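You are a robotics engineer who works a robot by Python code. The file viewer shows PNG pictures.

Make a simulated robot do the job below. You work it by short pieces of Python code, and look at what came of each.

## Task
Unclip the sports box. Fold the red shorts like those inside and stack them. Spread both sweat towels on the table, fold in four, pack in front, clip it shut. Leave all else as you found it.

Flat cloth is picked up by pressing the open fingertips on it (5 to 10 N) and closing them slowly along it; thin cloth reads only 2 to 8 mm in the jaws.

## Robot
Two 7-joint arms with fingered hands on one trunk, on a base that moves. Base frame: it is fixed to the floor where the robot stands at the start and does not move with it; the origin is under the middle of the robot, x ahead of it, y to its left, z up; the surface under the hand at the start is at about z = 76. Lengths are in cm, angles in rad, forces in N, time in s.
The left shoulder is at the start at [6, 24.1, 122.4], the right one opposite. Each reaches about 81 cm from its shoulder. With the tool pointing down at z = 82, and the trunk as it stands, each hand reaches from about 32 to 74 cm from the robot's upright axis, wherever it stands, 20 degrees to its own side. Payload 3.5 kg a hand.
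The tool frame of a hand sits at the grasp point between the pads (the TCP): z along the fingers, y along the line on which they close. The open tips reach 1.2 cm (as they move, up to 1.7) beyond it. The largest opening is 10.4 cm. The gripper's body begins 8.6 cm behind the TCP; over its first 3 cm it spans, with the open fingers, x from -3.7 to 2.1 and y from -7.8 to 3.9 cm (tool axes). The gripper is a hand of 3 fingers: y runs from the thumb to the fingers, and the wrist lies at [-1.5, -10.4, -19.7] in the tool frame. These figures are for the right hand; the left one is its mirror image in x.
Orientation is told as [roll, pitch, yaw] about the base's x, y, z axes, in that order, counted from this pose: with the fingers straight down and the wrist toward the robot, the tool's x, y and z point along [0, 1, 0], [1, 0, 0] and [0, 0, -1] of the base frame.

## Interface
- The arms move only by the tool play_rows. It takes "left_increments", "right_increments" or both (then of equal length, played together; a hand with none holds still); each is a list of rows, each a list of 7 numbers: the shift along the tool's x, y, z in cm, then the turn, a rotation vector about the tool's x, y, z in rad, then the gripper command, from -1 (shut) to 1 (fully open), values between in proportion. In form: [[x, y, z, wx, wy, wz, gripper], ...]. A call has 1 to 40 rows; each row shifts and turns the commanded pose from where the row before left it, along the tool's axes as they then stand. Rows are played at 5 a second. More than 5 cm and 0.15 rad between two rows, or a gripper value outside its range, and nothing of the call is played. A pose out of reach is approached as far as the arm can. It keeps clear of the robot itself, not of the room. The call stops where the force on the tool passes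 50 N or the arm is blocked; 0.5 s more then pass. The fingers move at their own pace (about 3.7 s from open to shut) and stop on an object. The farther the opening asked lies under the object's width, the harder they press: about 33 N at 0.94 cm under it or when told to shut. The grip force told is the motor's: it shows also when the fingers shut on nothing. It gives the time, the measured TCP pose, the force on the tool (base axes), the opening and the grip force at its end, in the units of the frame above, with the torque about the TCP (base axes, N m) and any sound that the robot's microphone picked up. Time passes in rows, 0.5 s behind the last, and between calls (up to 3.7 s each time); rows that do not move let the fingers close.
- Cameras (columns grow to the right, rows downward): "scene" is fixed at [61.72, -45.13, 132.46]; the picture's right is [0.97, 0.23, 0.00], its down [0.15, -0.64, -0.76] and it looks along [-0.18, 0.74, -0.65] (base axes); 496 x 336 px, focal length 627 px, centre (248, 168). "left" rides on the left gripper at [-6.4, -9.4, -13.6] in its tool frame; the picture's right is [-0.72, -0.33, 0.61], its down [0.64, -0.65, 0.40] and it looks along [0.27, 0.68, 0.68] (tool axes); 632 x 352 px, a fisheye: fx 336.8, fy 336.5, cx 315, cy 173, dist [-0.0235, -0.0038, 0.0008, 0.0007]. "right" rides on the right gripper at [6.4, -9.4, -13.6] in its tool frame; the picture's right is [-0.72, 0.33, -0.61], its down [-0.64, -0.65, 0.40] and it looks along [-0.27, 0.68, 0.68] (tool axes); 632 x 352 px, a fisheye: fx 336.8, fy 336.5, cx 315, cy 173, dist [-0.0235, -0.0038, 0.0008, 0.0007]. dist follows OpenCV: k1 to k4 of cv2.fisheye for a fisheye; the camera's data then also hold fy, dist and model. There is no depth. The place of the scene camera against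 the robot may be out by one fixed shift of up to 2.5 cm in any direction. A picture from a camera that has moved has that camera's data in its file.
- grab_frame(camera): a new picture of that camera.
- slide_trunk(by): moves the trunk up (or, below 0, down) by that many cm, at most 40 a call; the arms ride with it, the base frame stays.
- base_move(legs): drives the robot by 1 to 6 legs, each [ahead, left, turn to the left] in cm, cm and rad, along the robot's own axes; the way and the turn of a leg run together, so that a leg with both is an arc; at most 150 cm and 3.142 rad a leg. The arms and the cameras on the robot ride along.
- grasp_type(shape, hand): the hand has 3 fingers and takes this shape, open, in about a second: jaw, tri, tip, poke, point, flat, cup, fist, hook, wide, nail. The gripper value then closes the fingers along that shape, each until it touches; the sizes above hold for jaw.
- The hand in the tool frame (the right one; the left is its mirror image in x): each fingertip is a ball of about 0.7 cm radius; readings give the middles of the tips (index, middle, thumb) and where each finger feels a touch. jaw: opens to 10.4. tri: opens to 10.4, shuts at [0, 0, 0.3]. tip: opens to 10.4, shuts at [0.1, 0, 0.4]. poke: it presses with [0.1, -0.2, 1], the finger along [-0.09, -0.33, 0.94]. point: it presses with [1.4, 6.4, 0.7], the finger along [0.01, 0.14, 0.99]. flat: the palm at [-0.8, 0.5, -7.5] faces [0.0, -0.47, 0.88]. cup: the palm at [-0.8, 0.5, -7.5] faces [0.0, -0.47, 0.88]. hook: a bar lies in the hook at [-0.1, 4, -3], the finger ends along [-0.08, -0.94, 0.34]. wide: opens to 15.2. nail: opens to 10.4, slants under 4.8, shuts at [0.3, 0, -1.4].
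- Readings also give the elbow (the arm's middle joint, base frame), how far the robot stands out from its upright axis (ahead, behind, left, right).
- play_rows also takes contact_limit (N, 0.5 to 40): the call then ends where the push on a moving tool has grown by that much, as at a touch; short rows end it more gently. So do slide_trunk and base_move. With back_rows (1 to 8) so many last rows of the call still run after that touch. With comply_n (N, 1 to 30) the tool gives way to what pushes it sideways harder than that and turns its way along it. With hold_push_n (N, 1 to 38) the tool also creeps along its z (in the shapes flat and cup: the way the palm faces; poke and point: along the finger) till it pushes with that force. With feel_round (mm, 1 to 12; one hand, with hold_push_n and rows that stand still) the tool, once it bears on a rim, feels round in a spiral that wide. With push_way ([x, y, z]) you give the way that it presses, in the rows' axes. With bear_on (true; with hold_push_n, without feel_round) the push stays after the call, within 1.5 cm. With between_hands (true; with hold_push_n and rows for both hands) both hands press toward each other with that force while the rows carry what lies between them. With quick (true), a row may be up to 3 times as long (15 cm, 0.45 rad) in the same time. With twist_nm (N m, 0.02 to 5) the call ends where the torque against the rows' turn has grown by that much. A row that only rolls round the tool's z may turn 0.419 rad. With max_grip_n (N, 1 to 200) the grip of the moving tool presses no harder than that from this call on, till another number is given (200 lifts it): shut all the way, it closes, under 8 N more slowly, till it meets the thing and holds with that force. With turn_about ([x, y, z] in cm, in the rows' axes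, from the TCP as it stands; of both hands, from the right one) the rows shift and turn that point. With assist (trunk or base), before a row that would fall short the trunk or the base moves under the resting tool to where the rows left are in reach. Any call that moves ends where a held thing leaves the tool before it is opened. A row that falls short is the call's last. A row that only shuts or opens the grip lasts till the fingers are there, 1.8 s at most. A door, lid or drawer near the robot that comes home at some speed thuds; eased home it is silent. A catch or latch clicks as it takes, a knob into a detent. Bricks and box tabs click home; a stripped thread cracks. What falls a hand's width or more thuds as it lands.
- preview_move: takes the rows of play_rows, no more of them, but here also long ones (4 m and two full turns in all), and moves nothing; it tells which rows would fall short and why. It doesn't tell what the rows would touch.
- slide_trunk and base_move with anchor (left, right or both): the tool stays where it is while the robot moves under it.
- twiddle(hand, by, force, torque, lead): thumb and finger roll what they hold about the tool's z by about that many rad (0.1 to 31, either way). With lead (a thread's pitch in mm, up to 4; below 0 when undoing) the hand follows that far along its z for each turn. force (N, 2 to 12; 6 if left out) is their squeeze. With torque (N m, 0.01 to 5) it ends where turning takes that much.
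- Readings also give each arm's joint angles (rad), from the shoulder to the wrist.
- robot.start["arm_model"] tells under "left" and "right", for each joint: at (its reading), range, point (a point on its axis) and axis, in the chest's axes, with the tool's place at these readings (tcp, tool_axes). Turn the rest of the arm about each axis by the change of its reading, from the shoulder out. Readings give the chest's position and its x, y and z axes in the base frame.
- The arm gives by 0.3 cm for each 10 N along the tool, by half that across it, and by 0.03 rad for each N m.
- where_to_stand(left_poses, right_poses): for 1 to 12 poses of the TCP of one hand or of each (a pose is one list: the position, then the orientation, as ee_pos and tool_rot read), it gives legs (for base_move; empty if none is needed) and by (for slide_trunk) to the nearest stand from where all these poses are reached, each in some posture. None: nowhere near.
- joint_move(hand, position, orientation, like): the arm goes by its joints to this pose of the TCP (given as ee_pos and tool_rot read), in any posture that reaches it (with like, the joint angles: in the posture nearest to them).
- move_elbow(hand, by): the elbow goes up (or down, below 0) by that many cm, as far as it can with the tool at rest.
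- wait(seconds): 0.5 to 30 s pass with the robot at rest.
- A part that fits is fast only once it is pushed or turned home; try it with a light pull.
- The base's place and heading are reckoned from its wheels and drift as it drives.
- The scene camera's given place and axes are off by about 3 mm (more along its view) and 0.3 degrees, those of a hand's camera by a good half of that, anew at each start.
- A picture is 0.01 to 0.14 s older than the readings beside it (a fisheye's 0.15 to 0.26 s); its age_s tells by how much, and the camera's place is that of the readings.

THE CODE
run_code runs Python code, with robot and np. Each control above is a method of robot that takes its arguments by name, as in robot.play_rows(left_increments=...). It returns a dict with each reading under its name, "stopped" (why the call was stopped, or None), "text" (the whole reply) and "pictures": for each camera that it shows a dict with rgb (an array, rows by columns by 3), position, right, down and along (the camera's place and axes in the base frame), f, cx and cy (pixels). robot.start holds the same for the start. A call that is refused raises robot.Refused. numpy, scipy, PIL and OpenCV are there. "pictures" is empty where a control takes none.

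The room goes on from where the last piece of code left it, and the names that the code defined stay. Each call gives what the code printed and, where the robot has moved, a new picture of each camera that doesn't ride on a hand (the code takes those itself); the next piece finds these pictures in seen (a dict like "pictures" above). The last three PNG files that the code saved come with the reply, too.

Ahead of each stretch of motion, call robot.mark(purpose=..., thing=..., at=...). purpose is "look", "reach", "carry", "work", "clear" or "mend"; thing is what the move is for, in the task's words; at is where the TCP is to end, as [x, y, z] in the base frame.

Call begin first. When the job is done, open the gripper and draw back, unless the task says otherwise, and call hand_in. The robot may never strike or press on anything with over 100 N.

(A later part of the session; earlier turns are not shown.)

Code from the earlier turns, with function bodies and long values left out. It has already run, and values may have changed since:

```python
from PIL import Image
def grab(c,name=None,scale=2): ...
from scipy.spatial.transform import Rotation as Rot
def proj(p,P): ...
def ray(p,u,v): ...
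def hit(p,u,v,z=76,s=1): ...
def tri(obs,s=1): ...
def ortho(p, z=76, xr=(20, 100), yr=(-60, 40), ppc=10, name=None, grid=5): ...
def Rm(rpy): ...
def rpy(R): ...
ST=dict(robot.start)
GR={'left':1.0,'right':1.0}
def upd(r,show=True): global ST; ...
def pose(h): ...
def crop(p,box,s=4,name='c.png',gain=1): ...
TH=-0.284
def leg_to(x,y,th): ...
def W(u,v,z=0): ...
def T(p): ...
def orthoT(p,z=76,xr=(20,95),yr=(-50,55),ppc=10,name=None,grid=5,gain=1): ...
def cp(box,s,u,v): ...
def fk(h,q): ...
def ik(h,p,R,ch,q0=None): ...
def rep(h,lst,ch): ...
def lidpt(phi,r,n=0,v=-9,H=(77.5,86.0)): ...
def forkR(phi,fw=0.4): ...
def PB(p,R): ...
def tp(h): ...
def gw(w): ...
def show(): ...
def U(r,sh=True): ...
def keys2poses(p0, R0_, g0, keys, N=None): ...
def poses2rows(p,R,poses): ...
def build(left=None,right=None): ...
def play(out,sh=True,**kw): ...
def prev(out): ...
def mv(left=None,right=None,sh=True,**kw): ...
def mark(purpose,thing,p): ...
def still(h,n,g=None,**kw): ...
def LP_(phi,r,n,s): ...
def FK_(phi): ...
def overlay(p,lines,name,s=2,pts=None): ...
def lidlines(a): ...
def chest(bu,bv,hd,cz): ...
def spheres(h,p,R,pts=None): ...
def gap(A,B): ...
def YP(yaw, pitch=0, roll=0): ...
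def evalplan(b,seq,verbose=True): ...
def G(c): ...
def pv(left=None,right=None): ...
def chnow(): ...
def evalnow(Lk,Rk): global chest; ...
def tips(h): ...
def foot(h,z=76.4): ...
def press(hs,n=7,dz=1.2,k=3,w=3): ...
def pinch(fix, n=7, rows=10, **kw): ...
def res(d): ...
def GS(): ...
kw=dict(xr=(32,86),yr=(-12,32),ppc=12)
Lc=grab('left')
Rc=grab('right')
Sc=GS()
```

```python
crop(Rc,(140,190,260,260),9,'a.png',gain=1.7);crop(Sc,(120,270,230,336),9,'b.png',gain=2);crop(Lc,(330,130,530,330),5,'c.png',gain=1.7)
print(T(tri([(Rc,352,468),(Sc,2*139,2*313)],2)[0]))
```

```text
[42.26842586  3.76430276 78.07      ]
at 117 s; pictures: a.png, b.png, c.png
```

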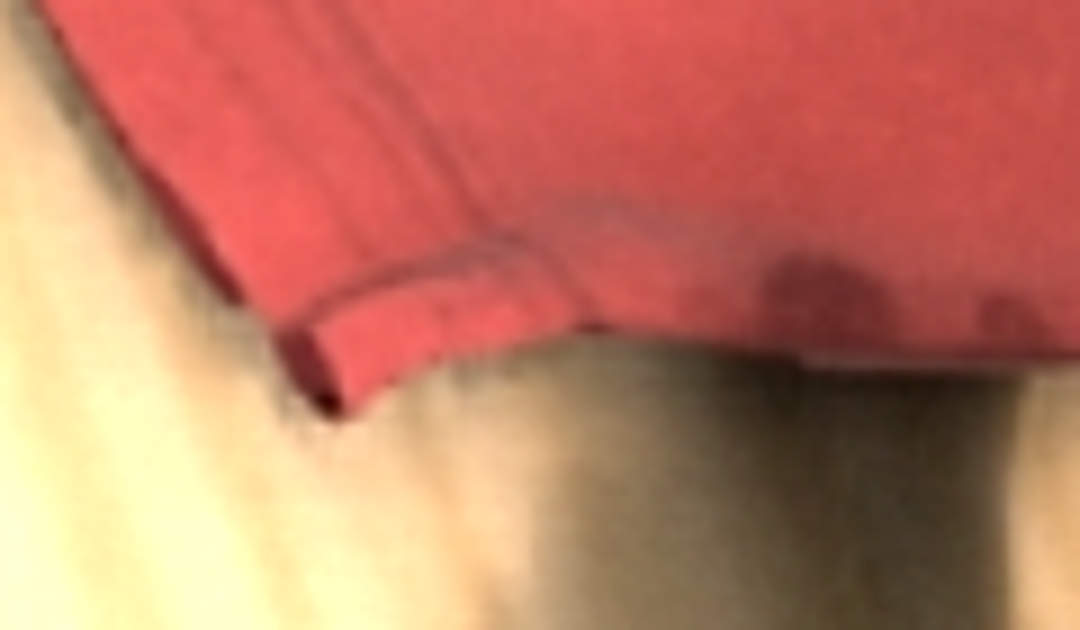

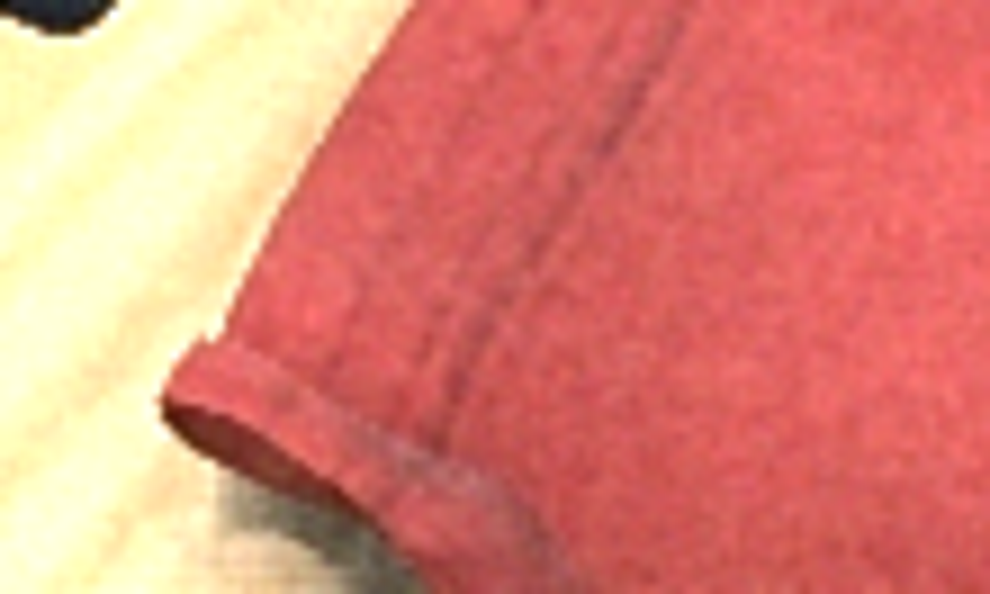

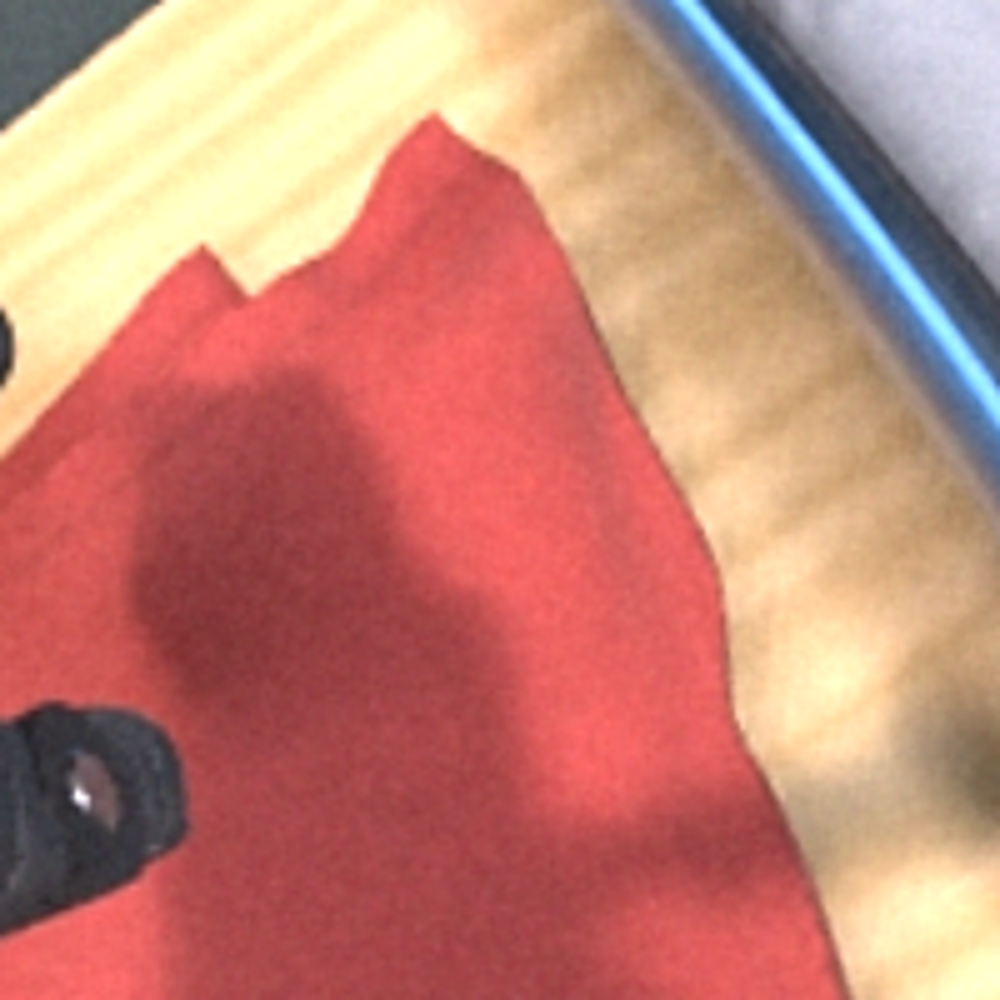

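```python
BOX=dict(u0=36.6,v0=-6.2,yaw=-0.030,L=41.8,Wd=26.6,top=85.8)   # front left rim corner
def boxd(P,r):
    # distance of spheres to box walls and the open lid
    Rb=Rot.from_euler('z',BOX['yaw']).as_matrix();Q=(P-np.array([BOX['u0'],BOX['v0'],0]))@Rb
    def sd(Q,lo,hi): return np.linalg.norm(np.maximum(np.maximum(np.array(lo)-Q,Q-np.array(hi)),0),axis=1)
    L,Wd,tp_=BOX['L'],BOX['Wd'],BOX['top']
    d=[sd(Q,[0,-.3,76],[L,0,tp_]),sd(Q,[0,-Wd,76],[L,-Wd+.3,tp_]),sd(Q,[0,-Wd,76],[.3,0,tp_]),sd(Q,[L-.3,-Wd,76],[L,0,tp_]),
       sd(Q,[-5,-8,82],[0,-3,87]),sd(Q,[-5,-24,82],[0,-19,87])]
    if BOX.get('open',True):
        Ql=(Q-np.array([L+.3,0,tp_]))@Rot.from_euler('y',0.18).as_matrix();d.append(sd(Ql,[-.2,-Wd-.4,0],[.4,.4,42.3]))
    return np.min(d,0)-r
def hsph(h,p,R,w):
    sx=1 if h=='right' else -1;a=w/2+.7
    L=[((.6*sx,a,.35),.75),((-1.1*sx,a,.35),.75),((0,-a,.3),.75),((.7*sx,a*.8+1.2,-2.8),1),((-1.3*sx,a*.8+1.2,-2.8),1),((0,-a*.75-1.6,-2.8),1.1),
       ((.6*sx,a*.35+1.9,-6),1.2),((-1.4*sx,a*.35+1.9,-6),1.2),((0,-a*.35-3.2,-6),1.7),((-.6*sx,1,-9.5),2.8),((-.6*sx,-4.5,-9.8),2.9),((-1*sx,-3,-13),3.3),((-1*sx,-6.5,-14.5),4),((-1.5*sx,-10.4,-19.7),5),((6.7*sx,-10.2,-14.4),2.0),((3*sx,-9,-15),1.2)]
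    return np.array([p+R@np.array(q) for q,_ in L]),np.array([r for _,r in L])
def check(out):
    P={}
    for h in ('left','right'):
        p,R=tp(h);N=len(next(iter(out.values())));w=(GR[h]+1)*5.2;P[h]=[]
        for row in out.get(h,[[0,0,0,0,0,0,GR[h]]]*N):
            p=p+R@np.array(row[:3]);R=R@Rot.from_rotvec(row[3:6]).as_matrix();w+=np.clip((row[6]+1)*5.2-w,-.56,.56);P[h].append(hsph(h,p,R,w))
    s=''
    for h in out:
        d=np.array([boxd(*x) for x in P[h]]);i,j=np.unravel_index(d.argmin(),d.shape)
        tb=np.array([np.where((x[0][:,0]>33-x[1])&(x[0][:,2]>70),x[0][:,2]-x[1]-76,99)[3:] for x in P[h]]);k,l=np.unravel_index(tb.argmin(),tb.shape)
        s+='%s box %.1f (row %d part %d) table %.1f (row %d part %d); '%(h,d.min(),i,j,tb.min(),k,l+3)
    g=[(np.linalg.norm(a[0][:,None]-b[0][None],axis=2)-a[1][:,None]-b[1][None]).min() for a,b in zip(P['left'],P['right'])]
    print('CHECK',s,'hands %.1f (row %d)'%(min(g),int(np.argmin(g))))
def prev(out):
    check(out)
    r=robot.preview_move(**{h+'_increments':v[:40] for h,v in out.items()});t='\n'.join(l for l in r['text'].split('\n') if 'fingertips' not in l);print('PREVIEW',len(next(iter(out.values()))),t);return t.startswith('every row is in reach')
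def basenow(): x,y,t=ST['robot x, y, heading'];return np.r_[T([x,y,0])[:2],t-TH].round(2)
def drive(u,v,hd,**k):
    b=W(u,v);r=U(robot.base_move(legs=[leg_to(b[0],b[1],TH+hd)],**k));print('base',basenow());return r
mark('mend','red shorts',[71.5,-1.2,79])
drive(3.3,9.5,-0.26,anchor='both')
r=U(robot.slide_trunk(by=-3.5));print(ST['chest position'],T(ST['left_elbow']),T(ST['right_elbow']))
Lc=G('left');Rc=G('right');Sc=GS()
Image.fromarray(np.hstack([orthoT(p,77.0,gain=1.4,**kw) for p in (Lc,Rc,Sc)])).save('a.png')
```

```text
t 119.2 stopped: None
  left [65.91  3.02 92.  ] [-0.   -0.01  0.05] F [0.4 0.1 0. ] w 3.96 gf 0.2
  right [42.95 -0.89 92.9 ] [ 0.01 -0.    0.55] F [ 0.   0.3 -0.3] w 3.59 gf 0.1
base [ 3.12  9.82 -0.26]
t 120.4 stopped: None
  left [65.89  2.98 88.56] [-0.   -0.01  0.05] F [ 0.  -0.1 -0.5] w 3.96 gf 0.1
  right [42.93 -0.87 89.45] [ 0.   -0.    0.55] F [ 0.3 -0.   0.3] w 3.59 gf 0.0
[12.66, 4.07, 110.07] [45.97036421 27.37746545 95.8       ] [ 28.86254507 -31.78605814  96.1       ]
at 120 s; pictures: scene, a.png
```

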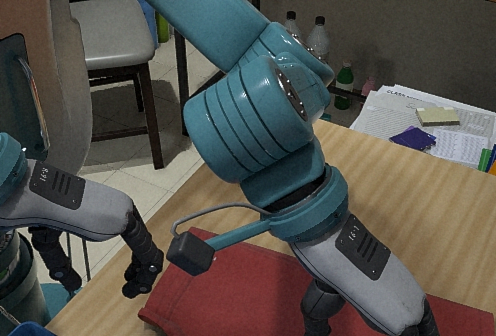

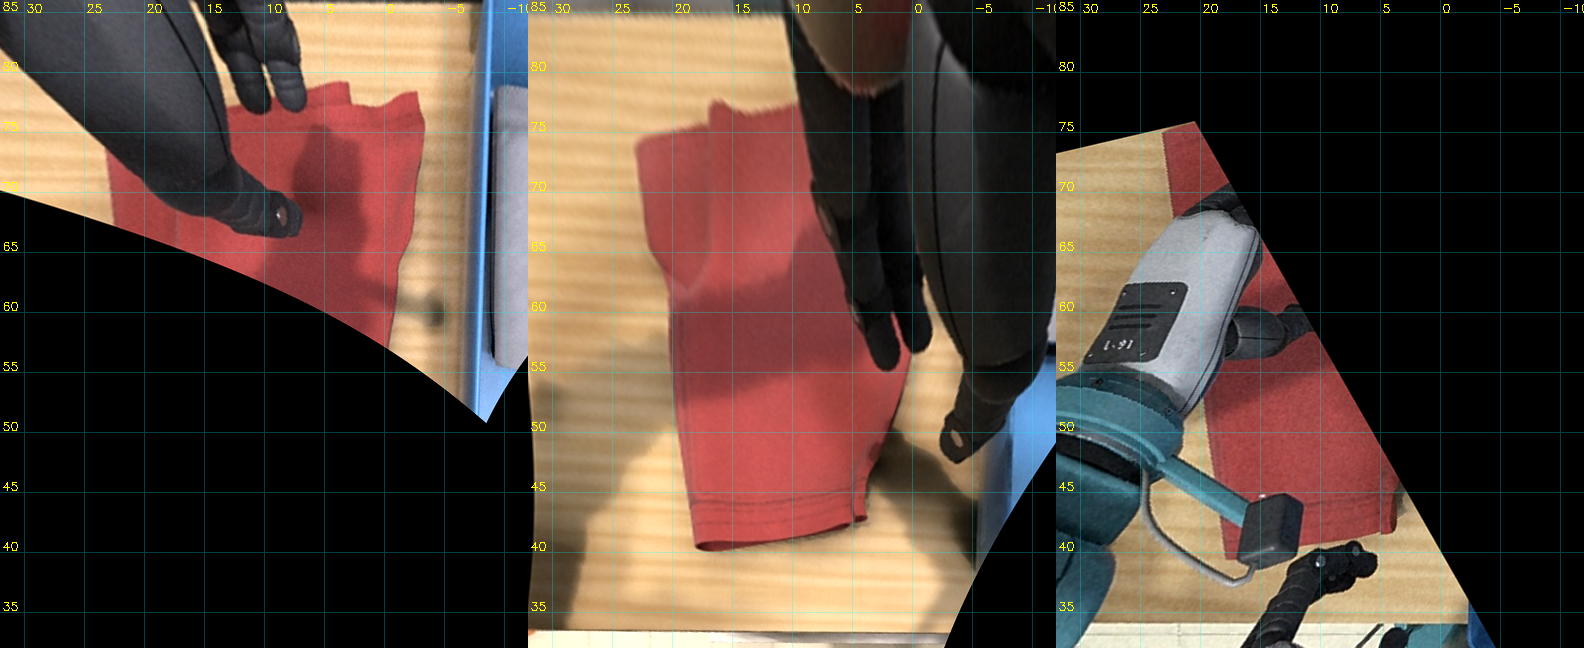

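```python
o=build(left=[(6,[71.3,-0.6,82],[0,0,-.1],gw(4)),(10,[72,-1.1,78.6],[0,0,-.12],None)],right=[(6,[43.8,3.8,83.5],[0,-.05,1.35],gw(3.4)),(10,[44,4.7,79.8],[0,-.08,1.62],None)])
if prev(o):
    play(o);print(T(ST['left_elbow']),T(ST['right_elbow']))
    Lc=G('left');Rc=G('right')
    overlay(Lc,[],'a.png',pts=foot('left'));overlay(Rc,[],'b.png',pts=foot('right',77.9))
```

```text
CHECK left box 4.1 (row 11 part 6) table 4.3 (row 11 part 5); right box 3.9 (row 11 part 10) table 5.2 (row 11 part 5);  hands 7.8 (row 0)
PREVIEW 12 every row is in reach
t 123.2 stopped: None
  left [72.02 -1.06 78.59] [ 0.    0.   -0.12] F [-0.8  0.6  0. ] w 3.96 gf 0.1
  right [44.01  4.64 79.67] [-0.   -0.08  1.62] F [-0.7  0.3  0.5] w 3.51 gf 0.0
  | left joints allow a turn about the tool's z of: [1.222, -0.698]
  | right joints allow a turn about the tool's z of: [1.92, -1.047]
[45.37104366 24.07734199 95.6       ] [ 29.00991422 -28.72202773  93.3       ]
at 123 s; pictures: scene, a.png, b.png
```

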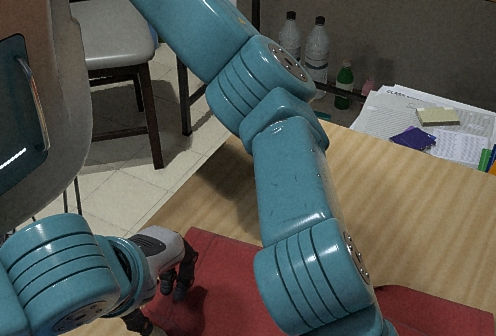

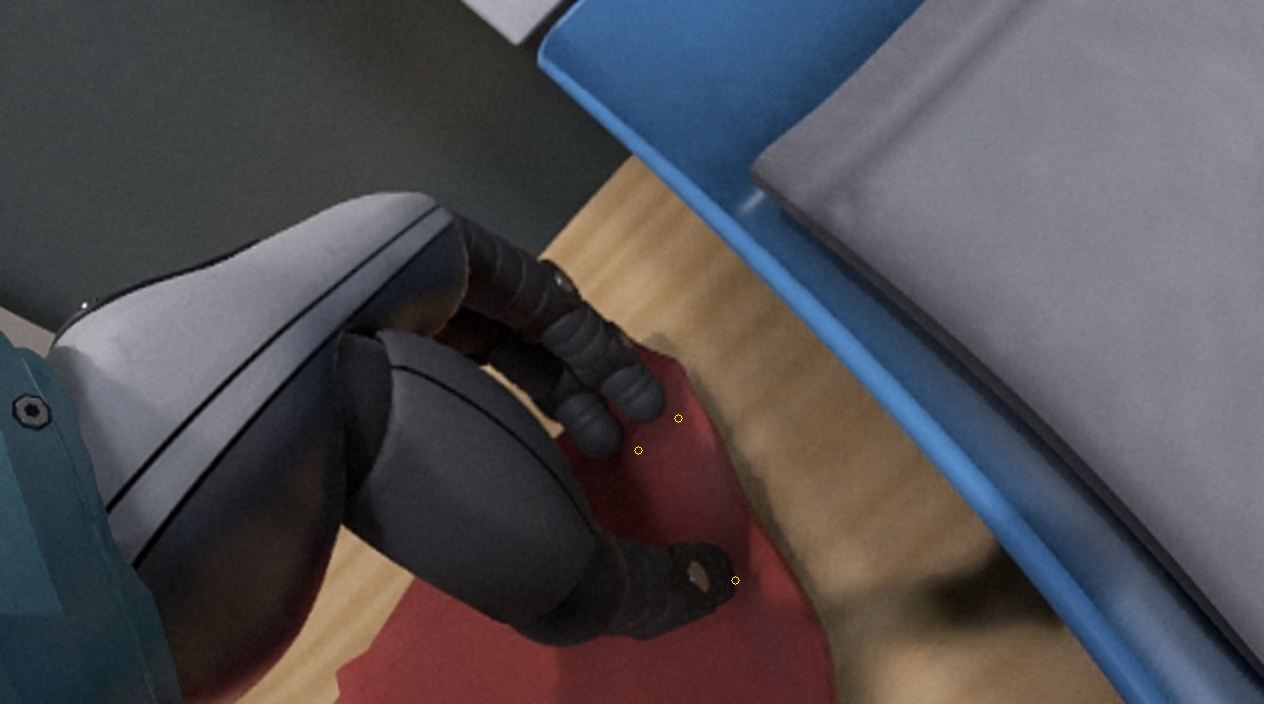

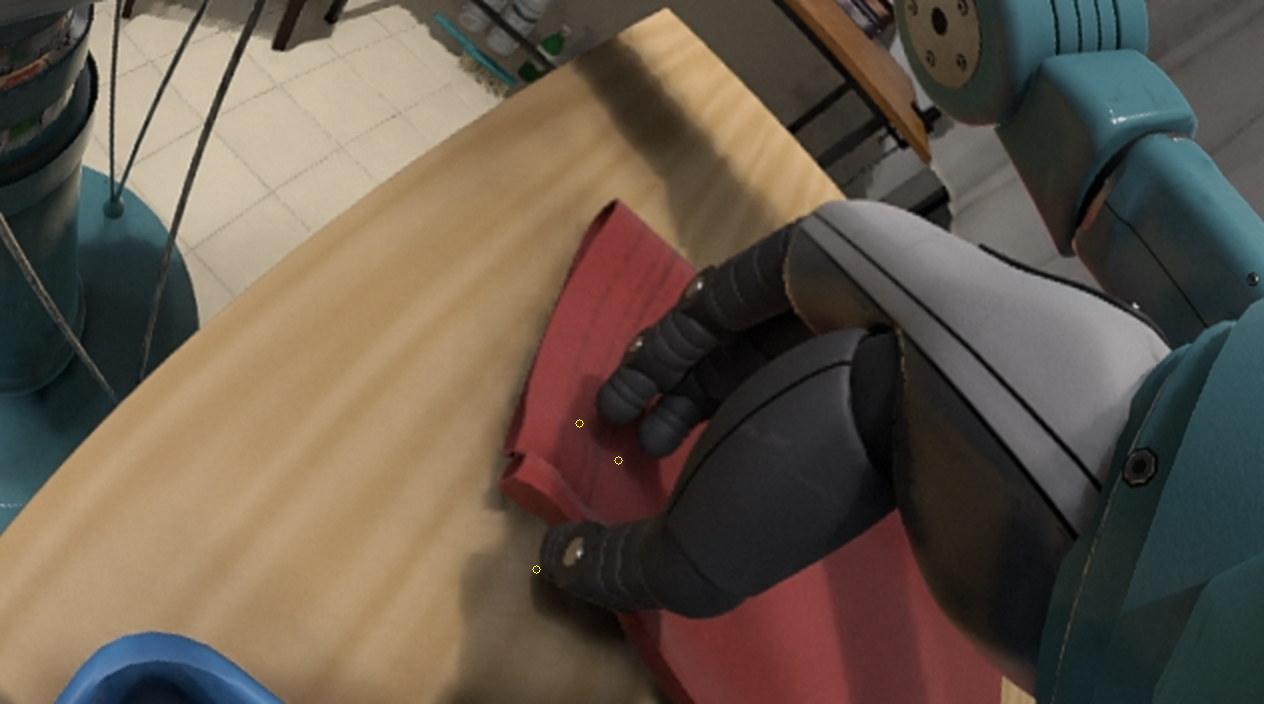

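```python
r=U(robot.move_elbow(hand='right',by=5),False);print(T(ST['right_elbow']))
r=mv(right=[(3,[43.9,4.7,78.05],[0,-.1,1.62],None),(5,None,None,gw(2.2)),(7,None,None,gw(1.1)),(10,None,None,-1)])
r=press(('left',),7,dz=1.0,k=3,w=2)
r=pinch({'left':0},rows=9)
print(T(ST['right_elbow']))
Lc=grab('left');Rc=grab('right')
```

```text
[ 30.83431937 -30.68965215  98.5       ]
t 127.8 stopped: None
  left [72.   -1.08 78.55] [ 0.    0.   -0.12] F [-0.4  0.8 -0.3] w 3.96 gf 0.1
  right [43.87  4.7  78.03] [ 0.01 -0.1   1.62] F [ 0.1  0.2 -0.1] w 0.7 gf 33.3
  | left_mean force: [0.08, 1.02, -0.27]
  | right_mean force: [0.07, -0.09, 0.14]
  | right joints allow a turn about the tool's z of: [2.094, -1.047]
t 129.2 stopped: None
  left [72.06 -1.11 77.38] [-0.   -0.   -0.12] F [-1.9  1.   9.3] w 3.89 gf 0.0
  right [43.79  4.72 78.06] [ 0.01 -0.1   1.62] F [0.3 0.1 0.4] w 0.44 gf 33.2
  | left_mean force: [-1.33, 1.54, 10.85]
  | right_mean force: [0.28, -0.15, 0.25]
  | left joints allow a turn about the tool's z of: [1.222, -0.698]
t 132.8 stopped: None
  left [72.04 -1.18 77.25] [-0.   -0.   -0.12] F [-0.7  0.4  6.9] w 0.7 gf 32.5
  right [43.83  4.71 78.08] [ 0.01 -0.1   1.62] F [ 0.9 -0.3  0.4] w 0.44 gf 33.0
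  | left_mean force: [-0.45, 0.85, 6.62]
  | right_mean force: [0.6, -0.44, 0.37]
  | left joints allow a turn about the tool's z of: [1.222, -0.698]
[ 30.29830868 -30.63776251  97.3       ]
at 133 s; pictures: scene, left.png, right.png
```

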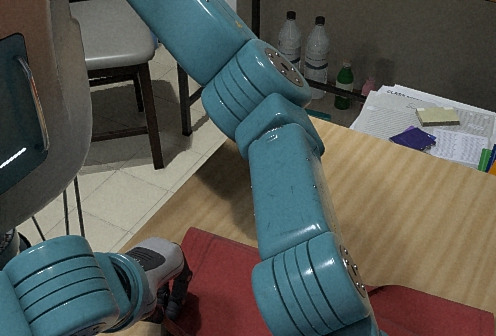

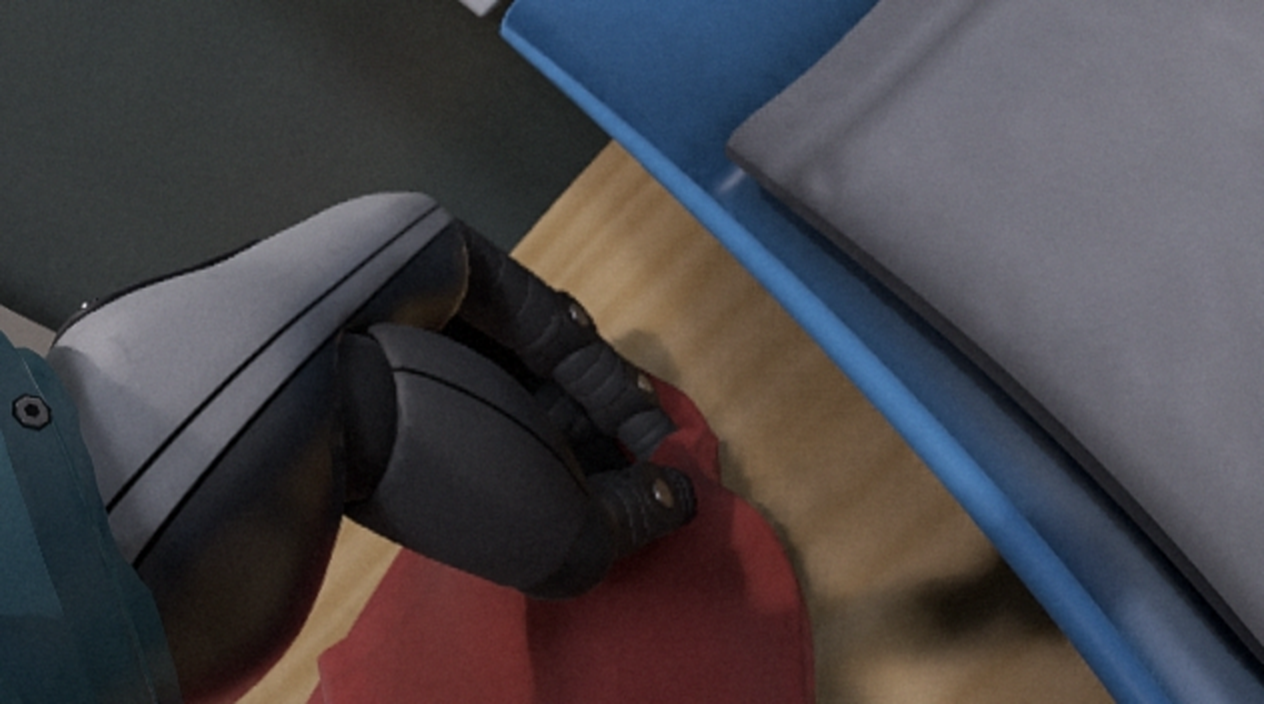

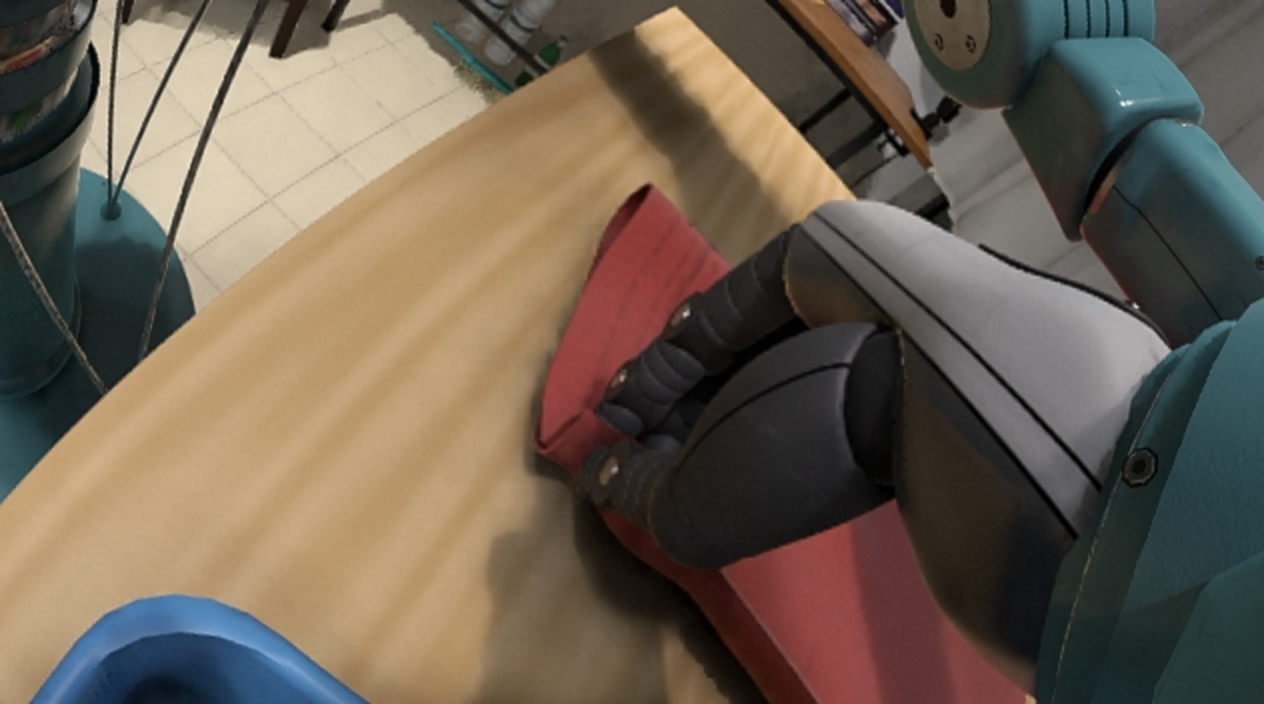

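```python
mark('mend','red shorts',[69.3,19.5,96.5])
o=build(left=[(4,[71.9,0.8,83],[0,0,-.1],None),(9,[70.8,9.5,92.3],[0,-.05,-.03],None),(14,[69.3,19.5,96.8],[0,-.1,0],None)],
        right=[(4,[43.7,5.8,81.3],[0,-.08,1.62],None),(9,[42.9,10.6,86.5],[0,0,1.62],None),(14,[42,16,89],[0,0,1.62],None)])
if prev(o):
    play(o);print(T(ST['left_elbow']),T(ST['right_elbow']))
    Lc=grab('left');Rc=grab('right');Sc=GS()
    Image.fromarray(np.hstack([orthoT(p,76.6,gain=1.4,**kw) for p in (Lc,Rc,Sc)])).save('a.png')
```

```text
CHECK left box 4.3 (row 0 part 6) table 4.2 (row 0 part 5); right box 3.4 (row 0 part 10) table 4.3 (row 0 part 5);  hands 8.1 (row 9)
PREVIEW 14 every row is in reach
t 136.1 stopped: None
  left [69.42 19.5  96.45] [ 0.   -0.09 -0.01] F [-0.1 -0.6 -1.2] w 0.52 gf 33.1
  right [41.99 16.04 88.94] [0.   0.   1.62] F [ 0.7 -0.2  0.1] w 0.44 gf 32.8
  | left joints allow a turn about the tool's z of: [2.269, -2.269]
  | right joints allow a turn about the tool's z of: [1.92, -1.047]
[45.59159869 40.80938776 99.1       ] [ 36.17628259 -20.79655208 104.6       ]
at 137 s; pictures: scene, left.png, right.png, a.png
```

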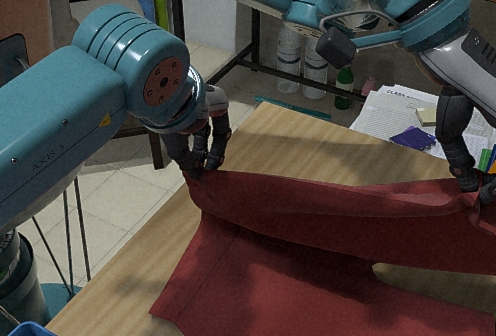

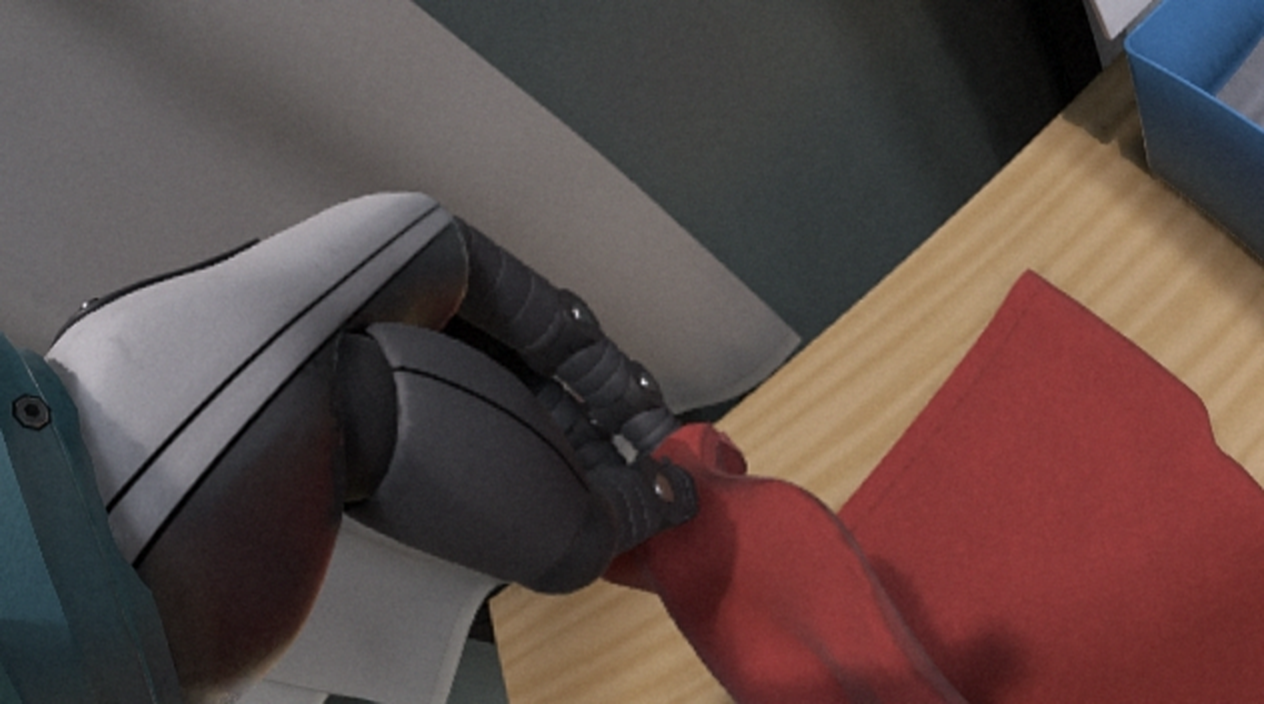

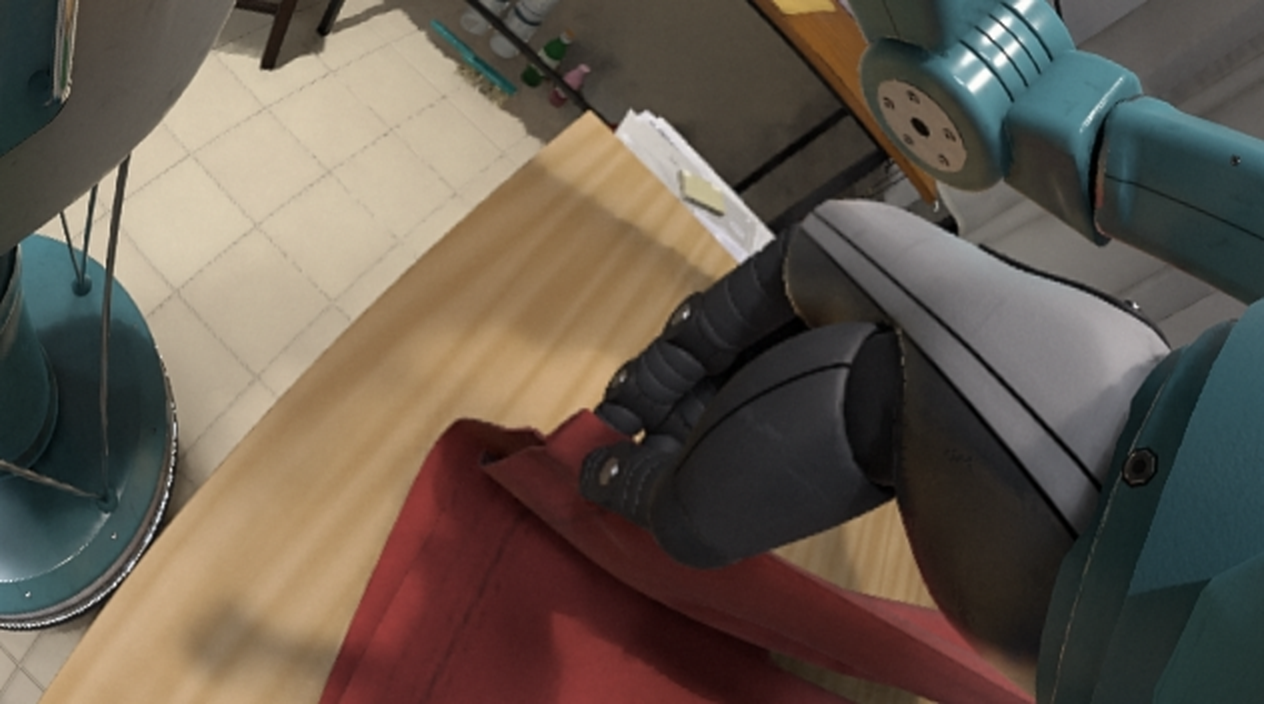

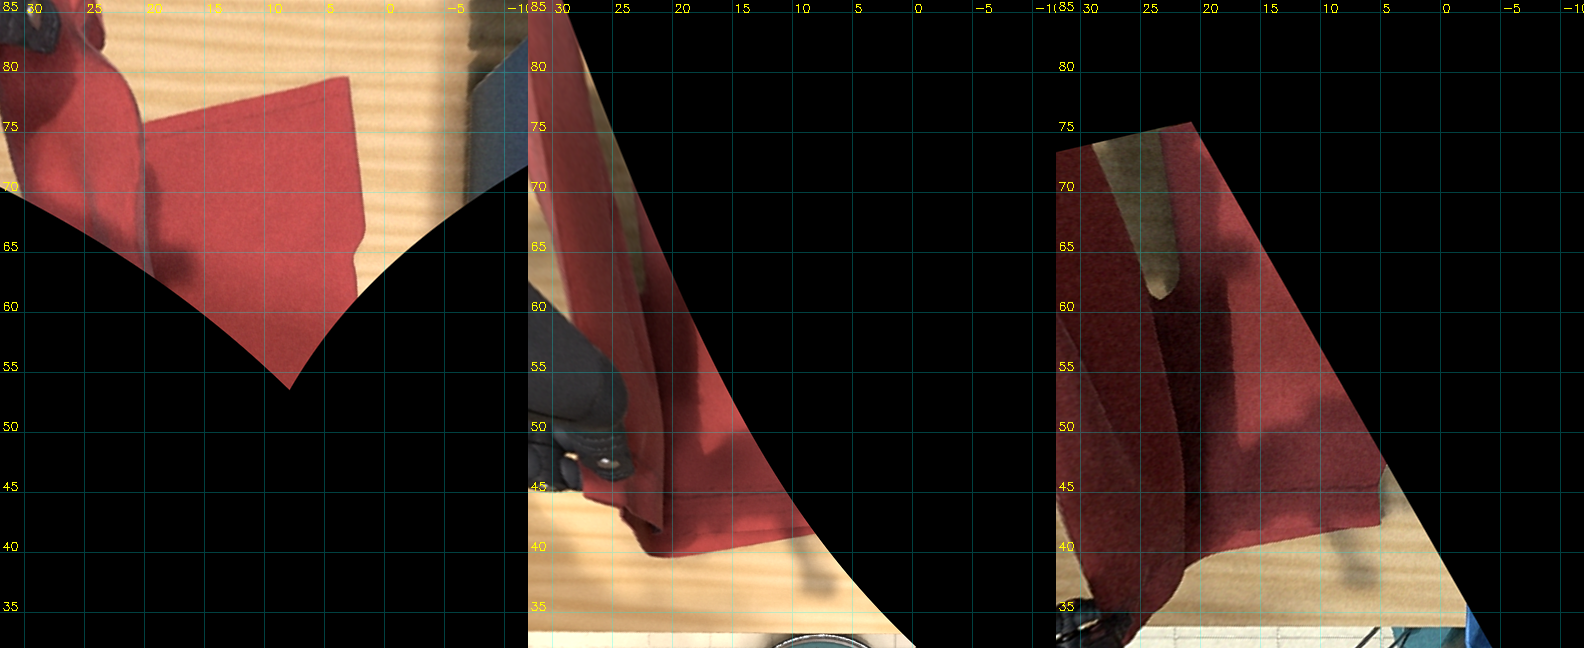

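```python
mark('mend','red shorts',[72.9,4.5,78.3])
o=build(left=[(5,[70.9,12.8,92.6],[0,-.05,0],None),(10,[72.4,6.6,84],[0,0,0.02],None),(15,[72.9,4.5,78.3],[0,0,0.02],None)],
        right=[(5,[43,11.2,86.4],[0,-.03,1.65],None),(10,[43.9,7,81.5],[0,-.12,1.65],None),(15,[44.2,5.7,78.5],[0,-.2,1.65],None)])
if prev(o):
    play(o);print(T(ST['left_elbow']),T(ST['right_elbow']))
    Lc=grab('left');Rc=grab('right');Sc=GS()
    Image.fromarray(np.hstack([orthoT(p,77,gain=1.4,**kw) for p in (Lc,Rc,Sc)])).save('a.png')
```

```text
CHECK left box 6.3 (row 14 part 14) table 4.0 (row 14 part 5); right box 2.4 (row 14 part 12) table 3.7 (row 14 part 5);  hands 8.6 (row 1)
PREVIEW 15 every row is in reach
t 140.8 stopped: None
  left [73.05  4.54 78.41] [-0.   -0.01  0.02] F [-1.6  0.1  1.4] w 0.52 gf 32.9
  right [44.28  5.71 78.52] [-0.   -0.2   1.65] F [0.5 0.  0.2] w 0.44 gf 32.9
  | left joints allow a turn about the tool's z of: [1.571, -0.873]
  | right joints allow a turn about the tool's z of: [3.142, -1.396]
[45.15830575 27.66129827 94.2       ] [ 29.70625845 -30.3938844   96.        ]
at 141 s; pictures: scene, left.png, right.png, a.png
```

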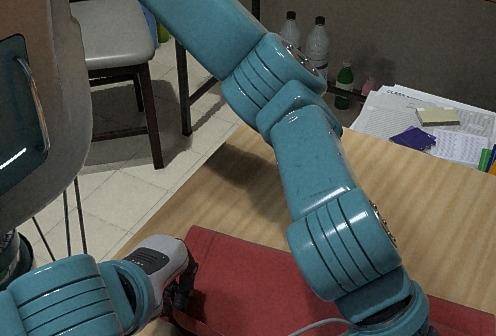

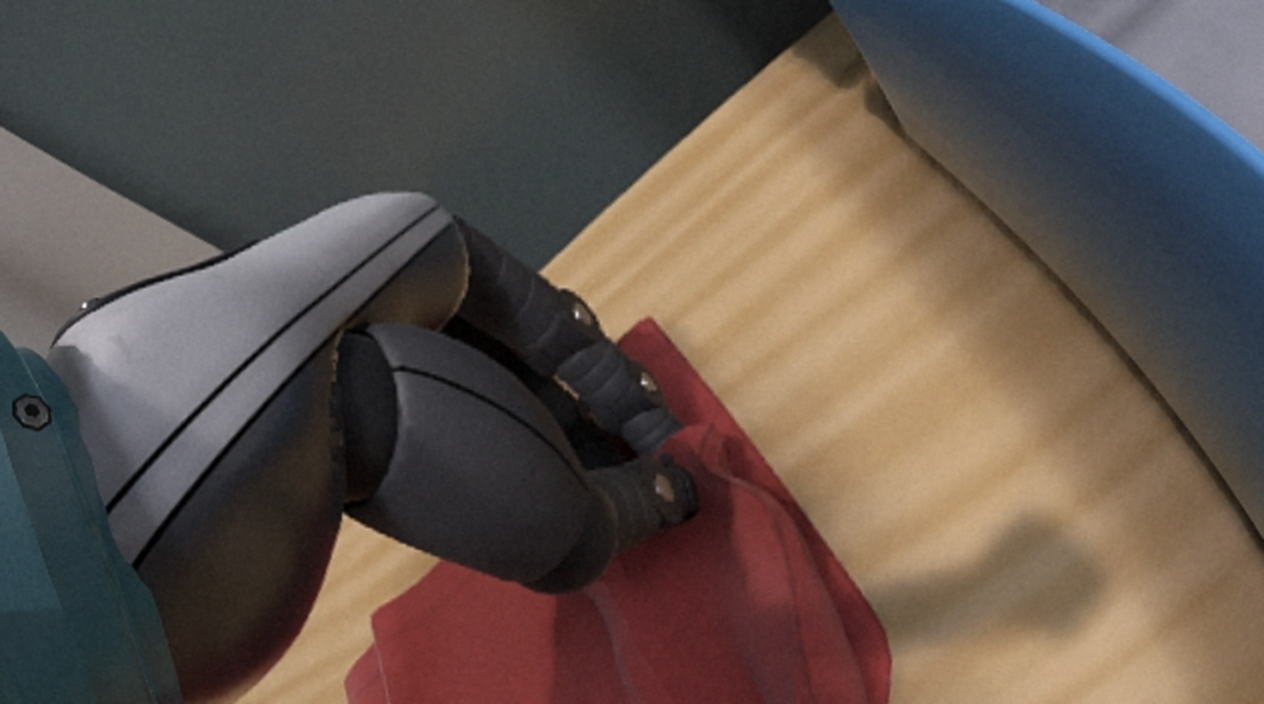

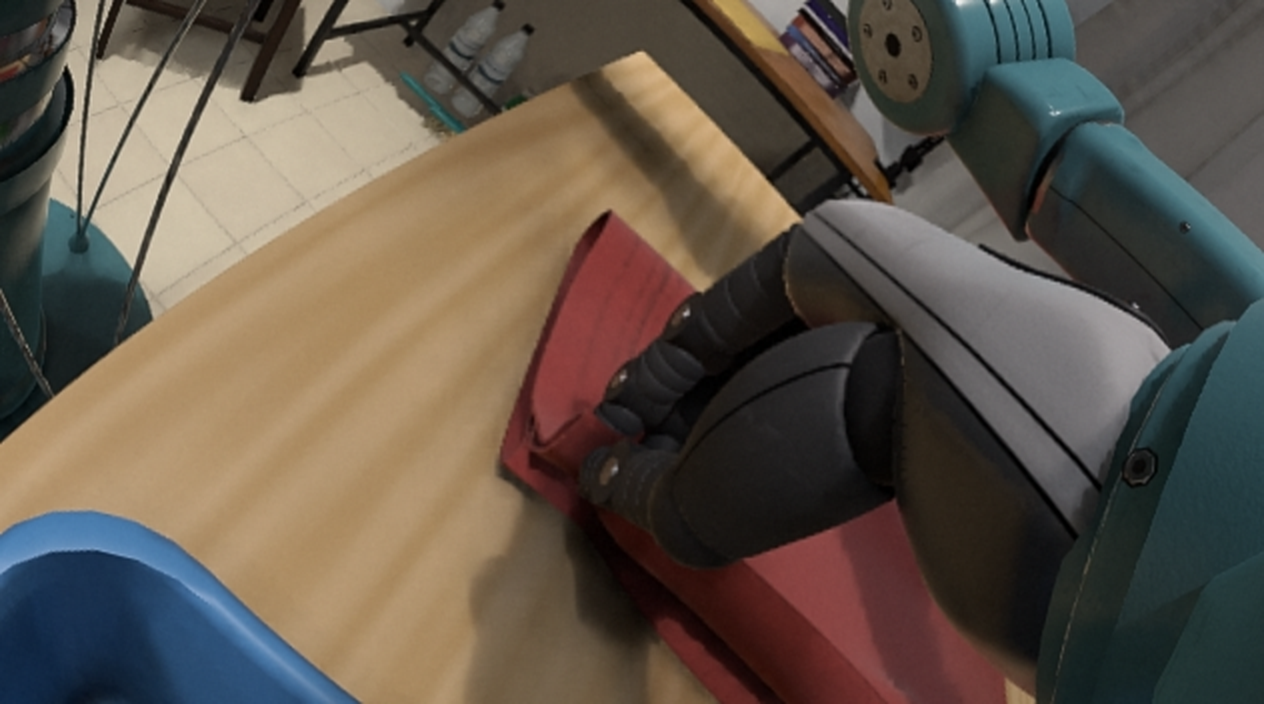

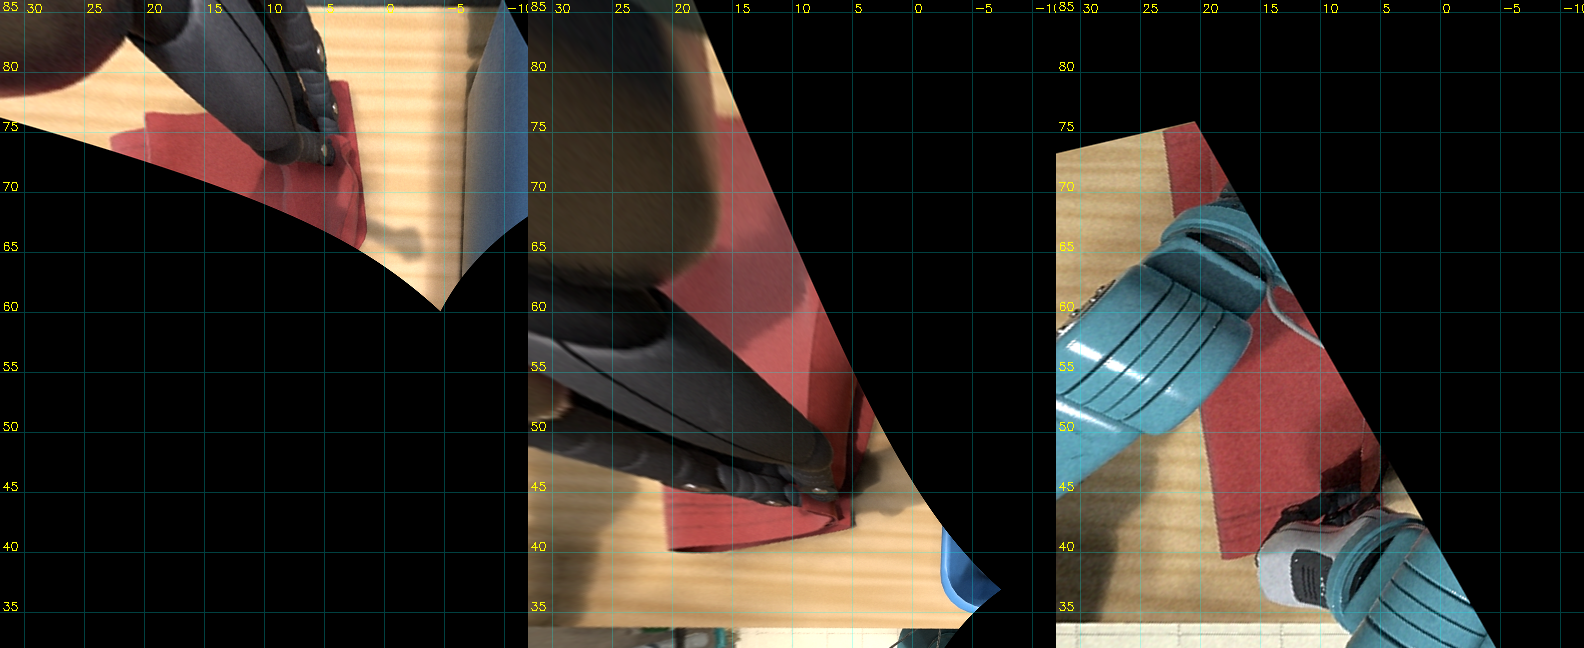

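```python
mark('clear','red shorts',[52,22,93])
o=build(left=[(2,[73.2,4.3,78.3],None,gw(2)),(4,[73.5,3.8,78.3],None,gw(3.6)),(7,[73,3.6,83],None,None),(16,[52,22,93],[0,0,-0.1],gw(5))],
        right=[(2,[44.2,5.4,78.6],None,gw(1.6)),(5,[44.2,3.6,78.7],[0,-.1,1.65],gw(2.4)),(8,[44,2.6,82],[0,-.05,1.55],None),(16,[41,1,92],[0,0,0.6],gw(5))])
if prev(o):
    play(o);print(T(ST['left_elbow']),T(ST['right_elbow']))
    Lc=grab('left');Rc=grab('right');Sc=GS()
    Image.fromarray(np.hstack([orthoT(p,77.2,gain=1.4,**kw) for p in (Lc,Rc,Sc)])).save('a.png')
```

```text
CHECK left box 5.9 (row 4 part 14) table 4.0 (row 3 part 5); right box 2.2 (row 5 part 10) table 3.7 (row 1 part 5);  hands 6.7 (row 15)
PREVIEW 19 every row is in reach
t 145.5 stopped: None
  left [52.   21.89 93.06] [ 0.   0.  -0.1] F [-1.  -0.5  0.1] w 4.88 gf 0.1
  right [40.99  0.94 92.01] [ 0.  -0.   0.6] F [0.3 0.3 0. ] w 4.55 gf 0.1
  | left joints allow a turn about the tool's z of: [4.363, -1.92]
  | right joints allow a turn about the tool's z of: [2.443, -3.84]
[ 40.61755965  50.71236386 103.5       ] [ 31.19494115 -33.70957796 106.2       ]
at 145 s; pictures: scene, left.png, right.png, a.png
```

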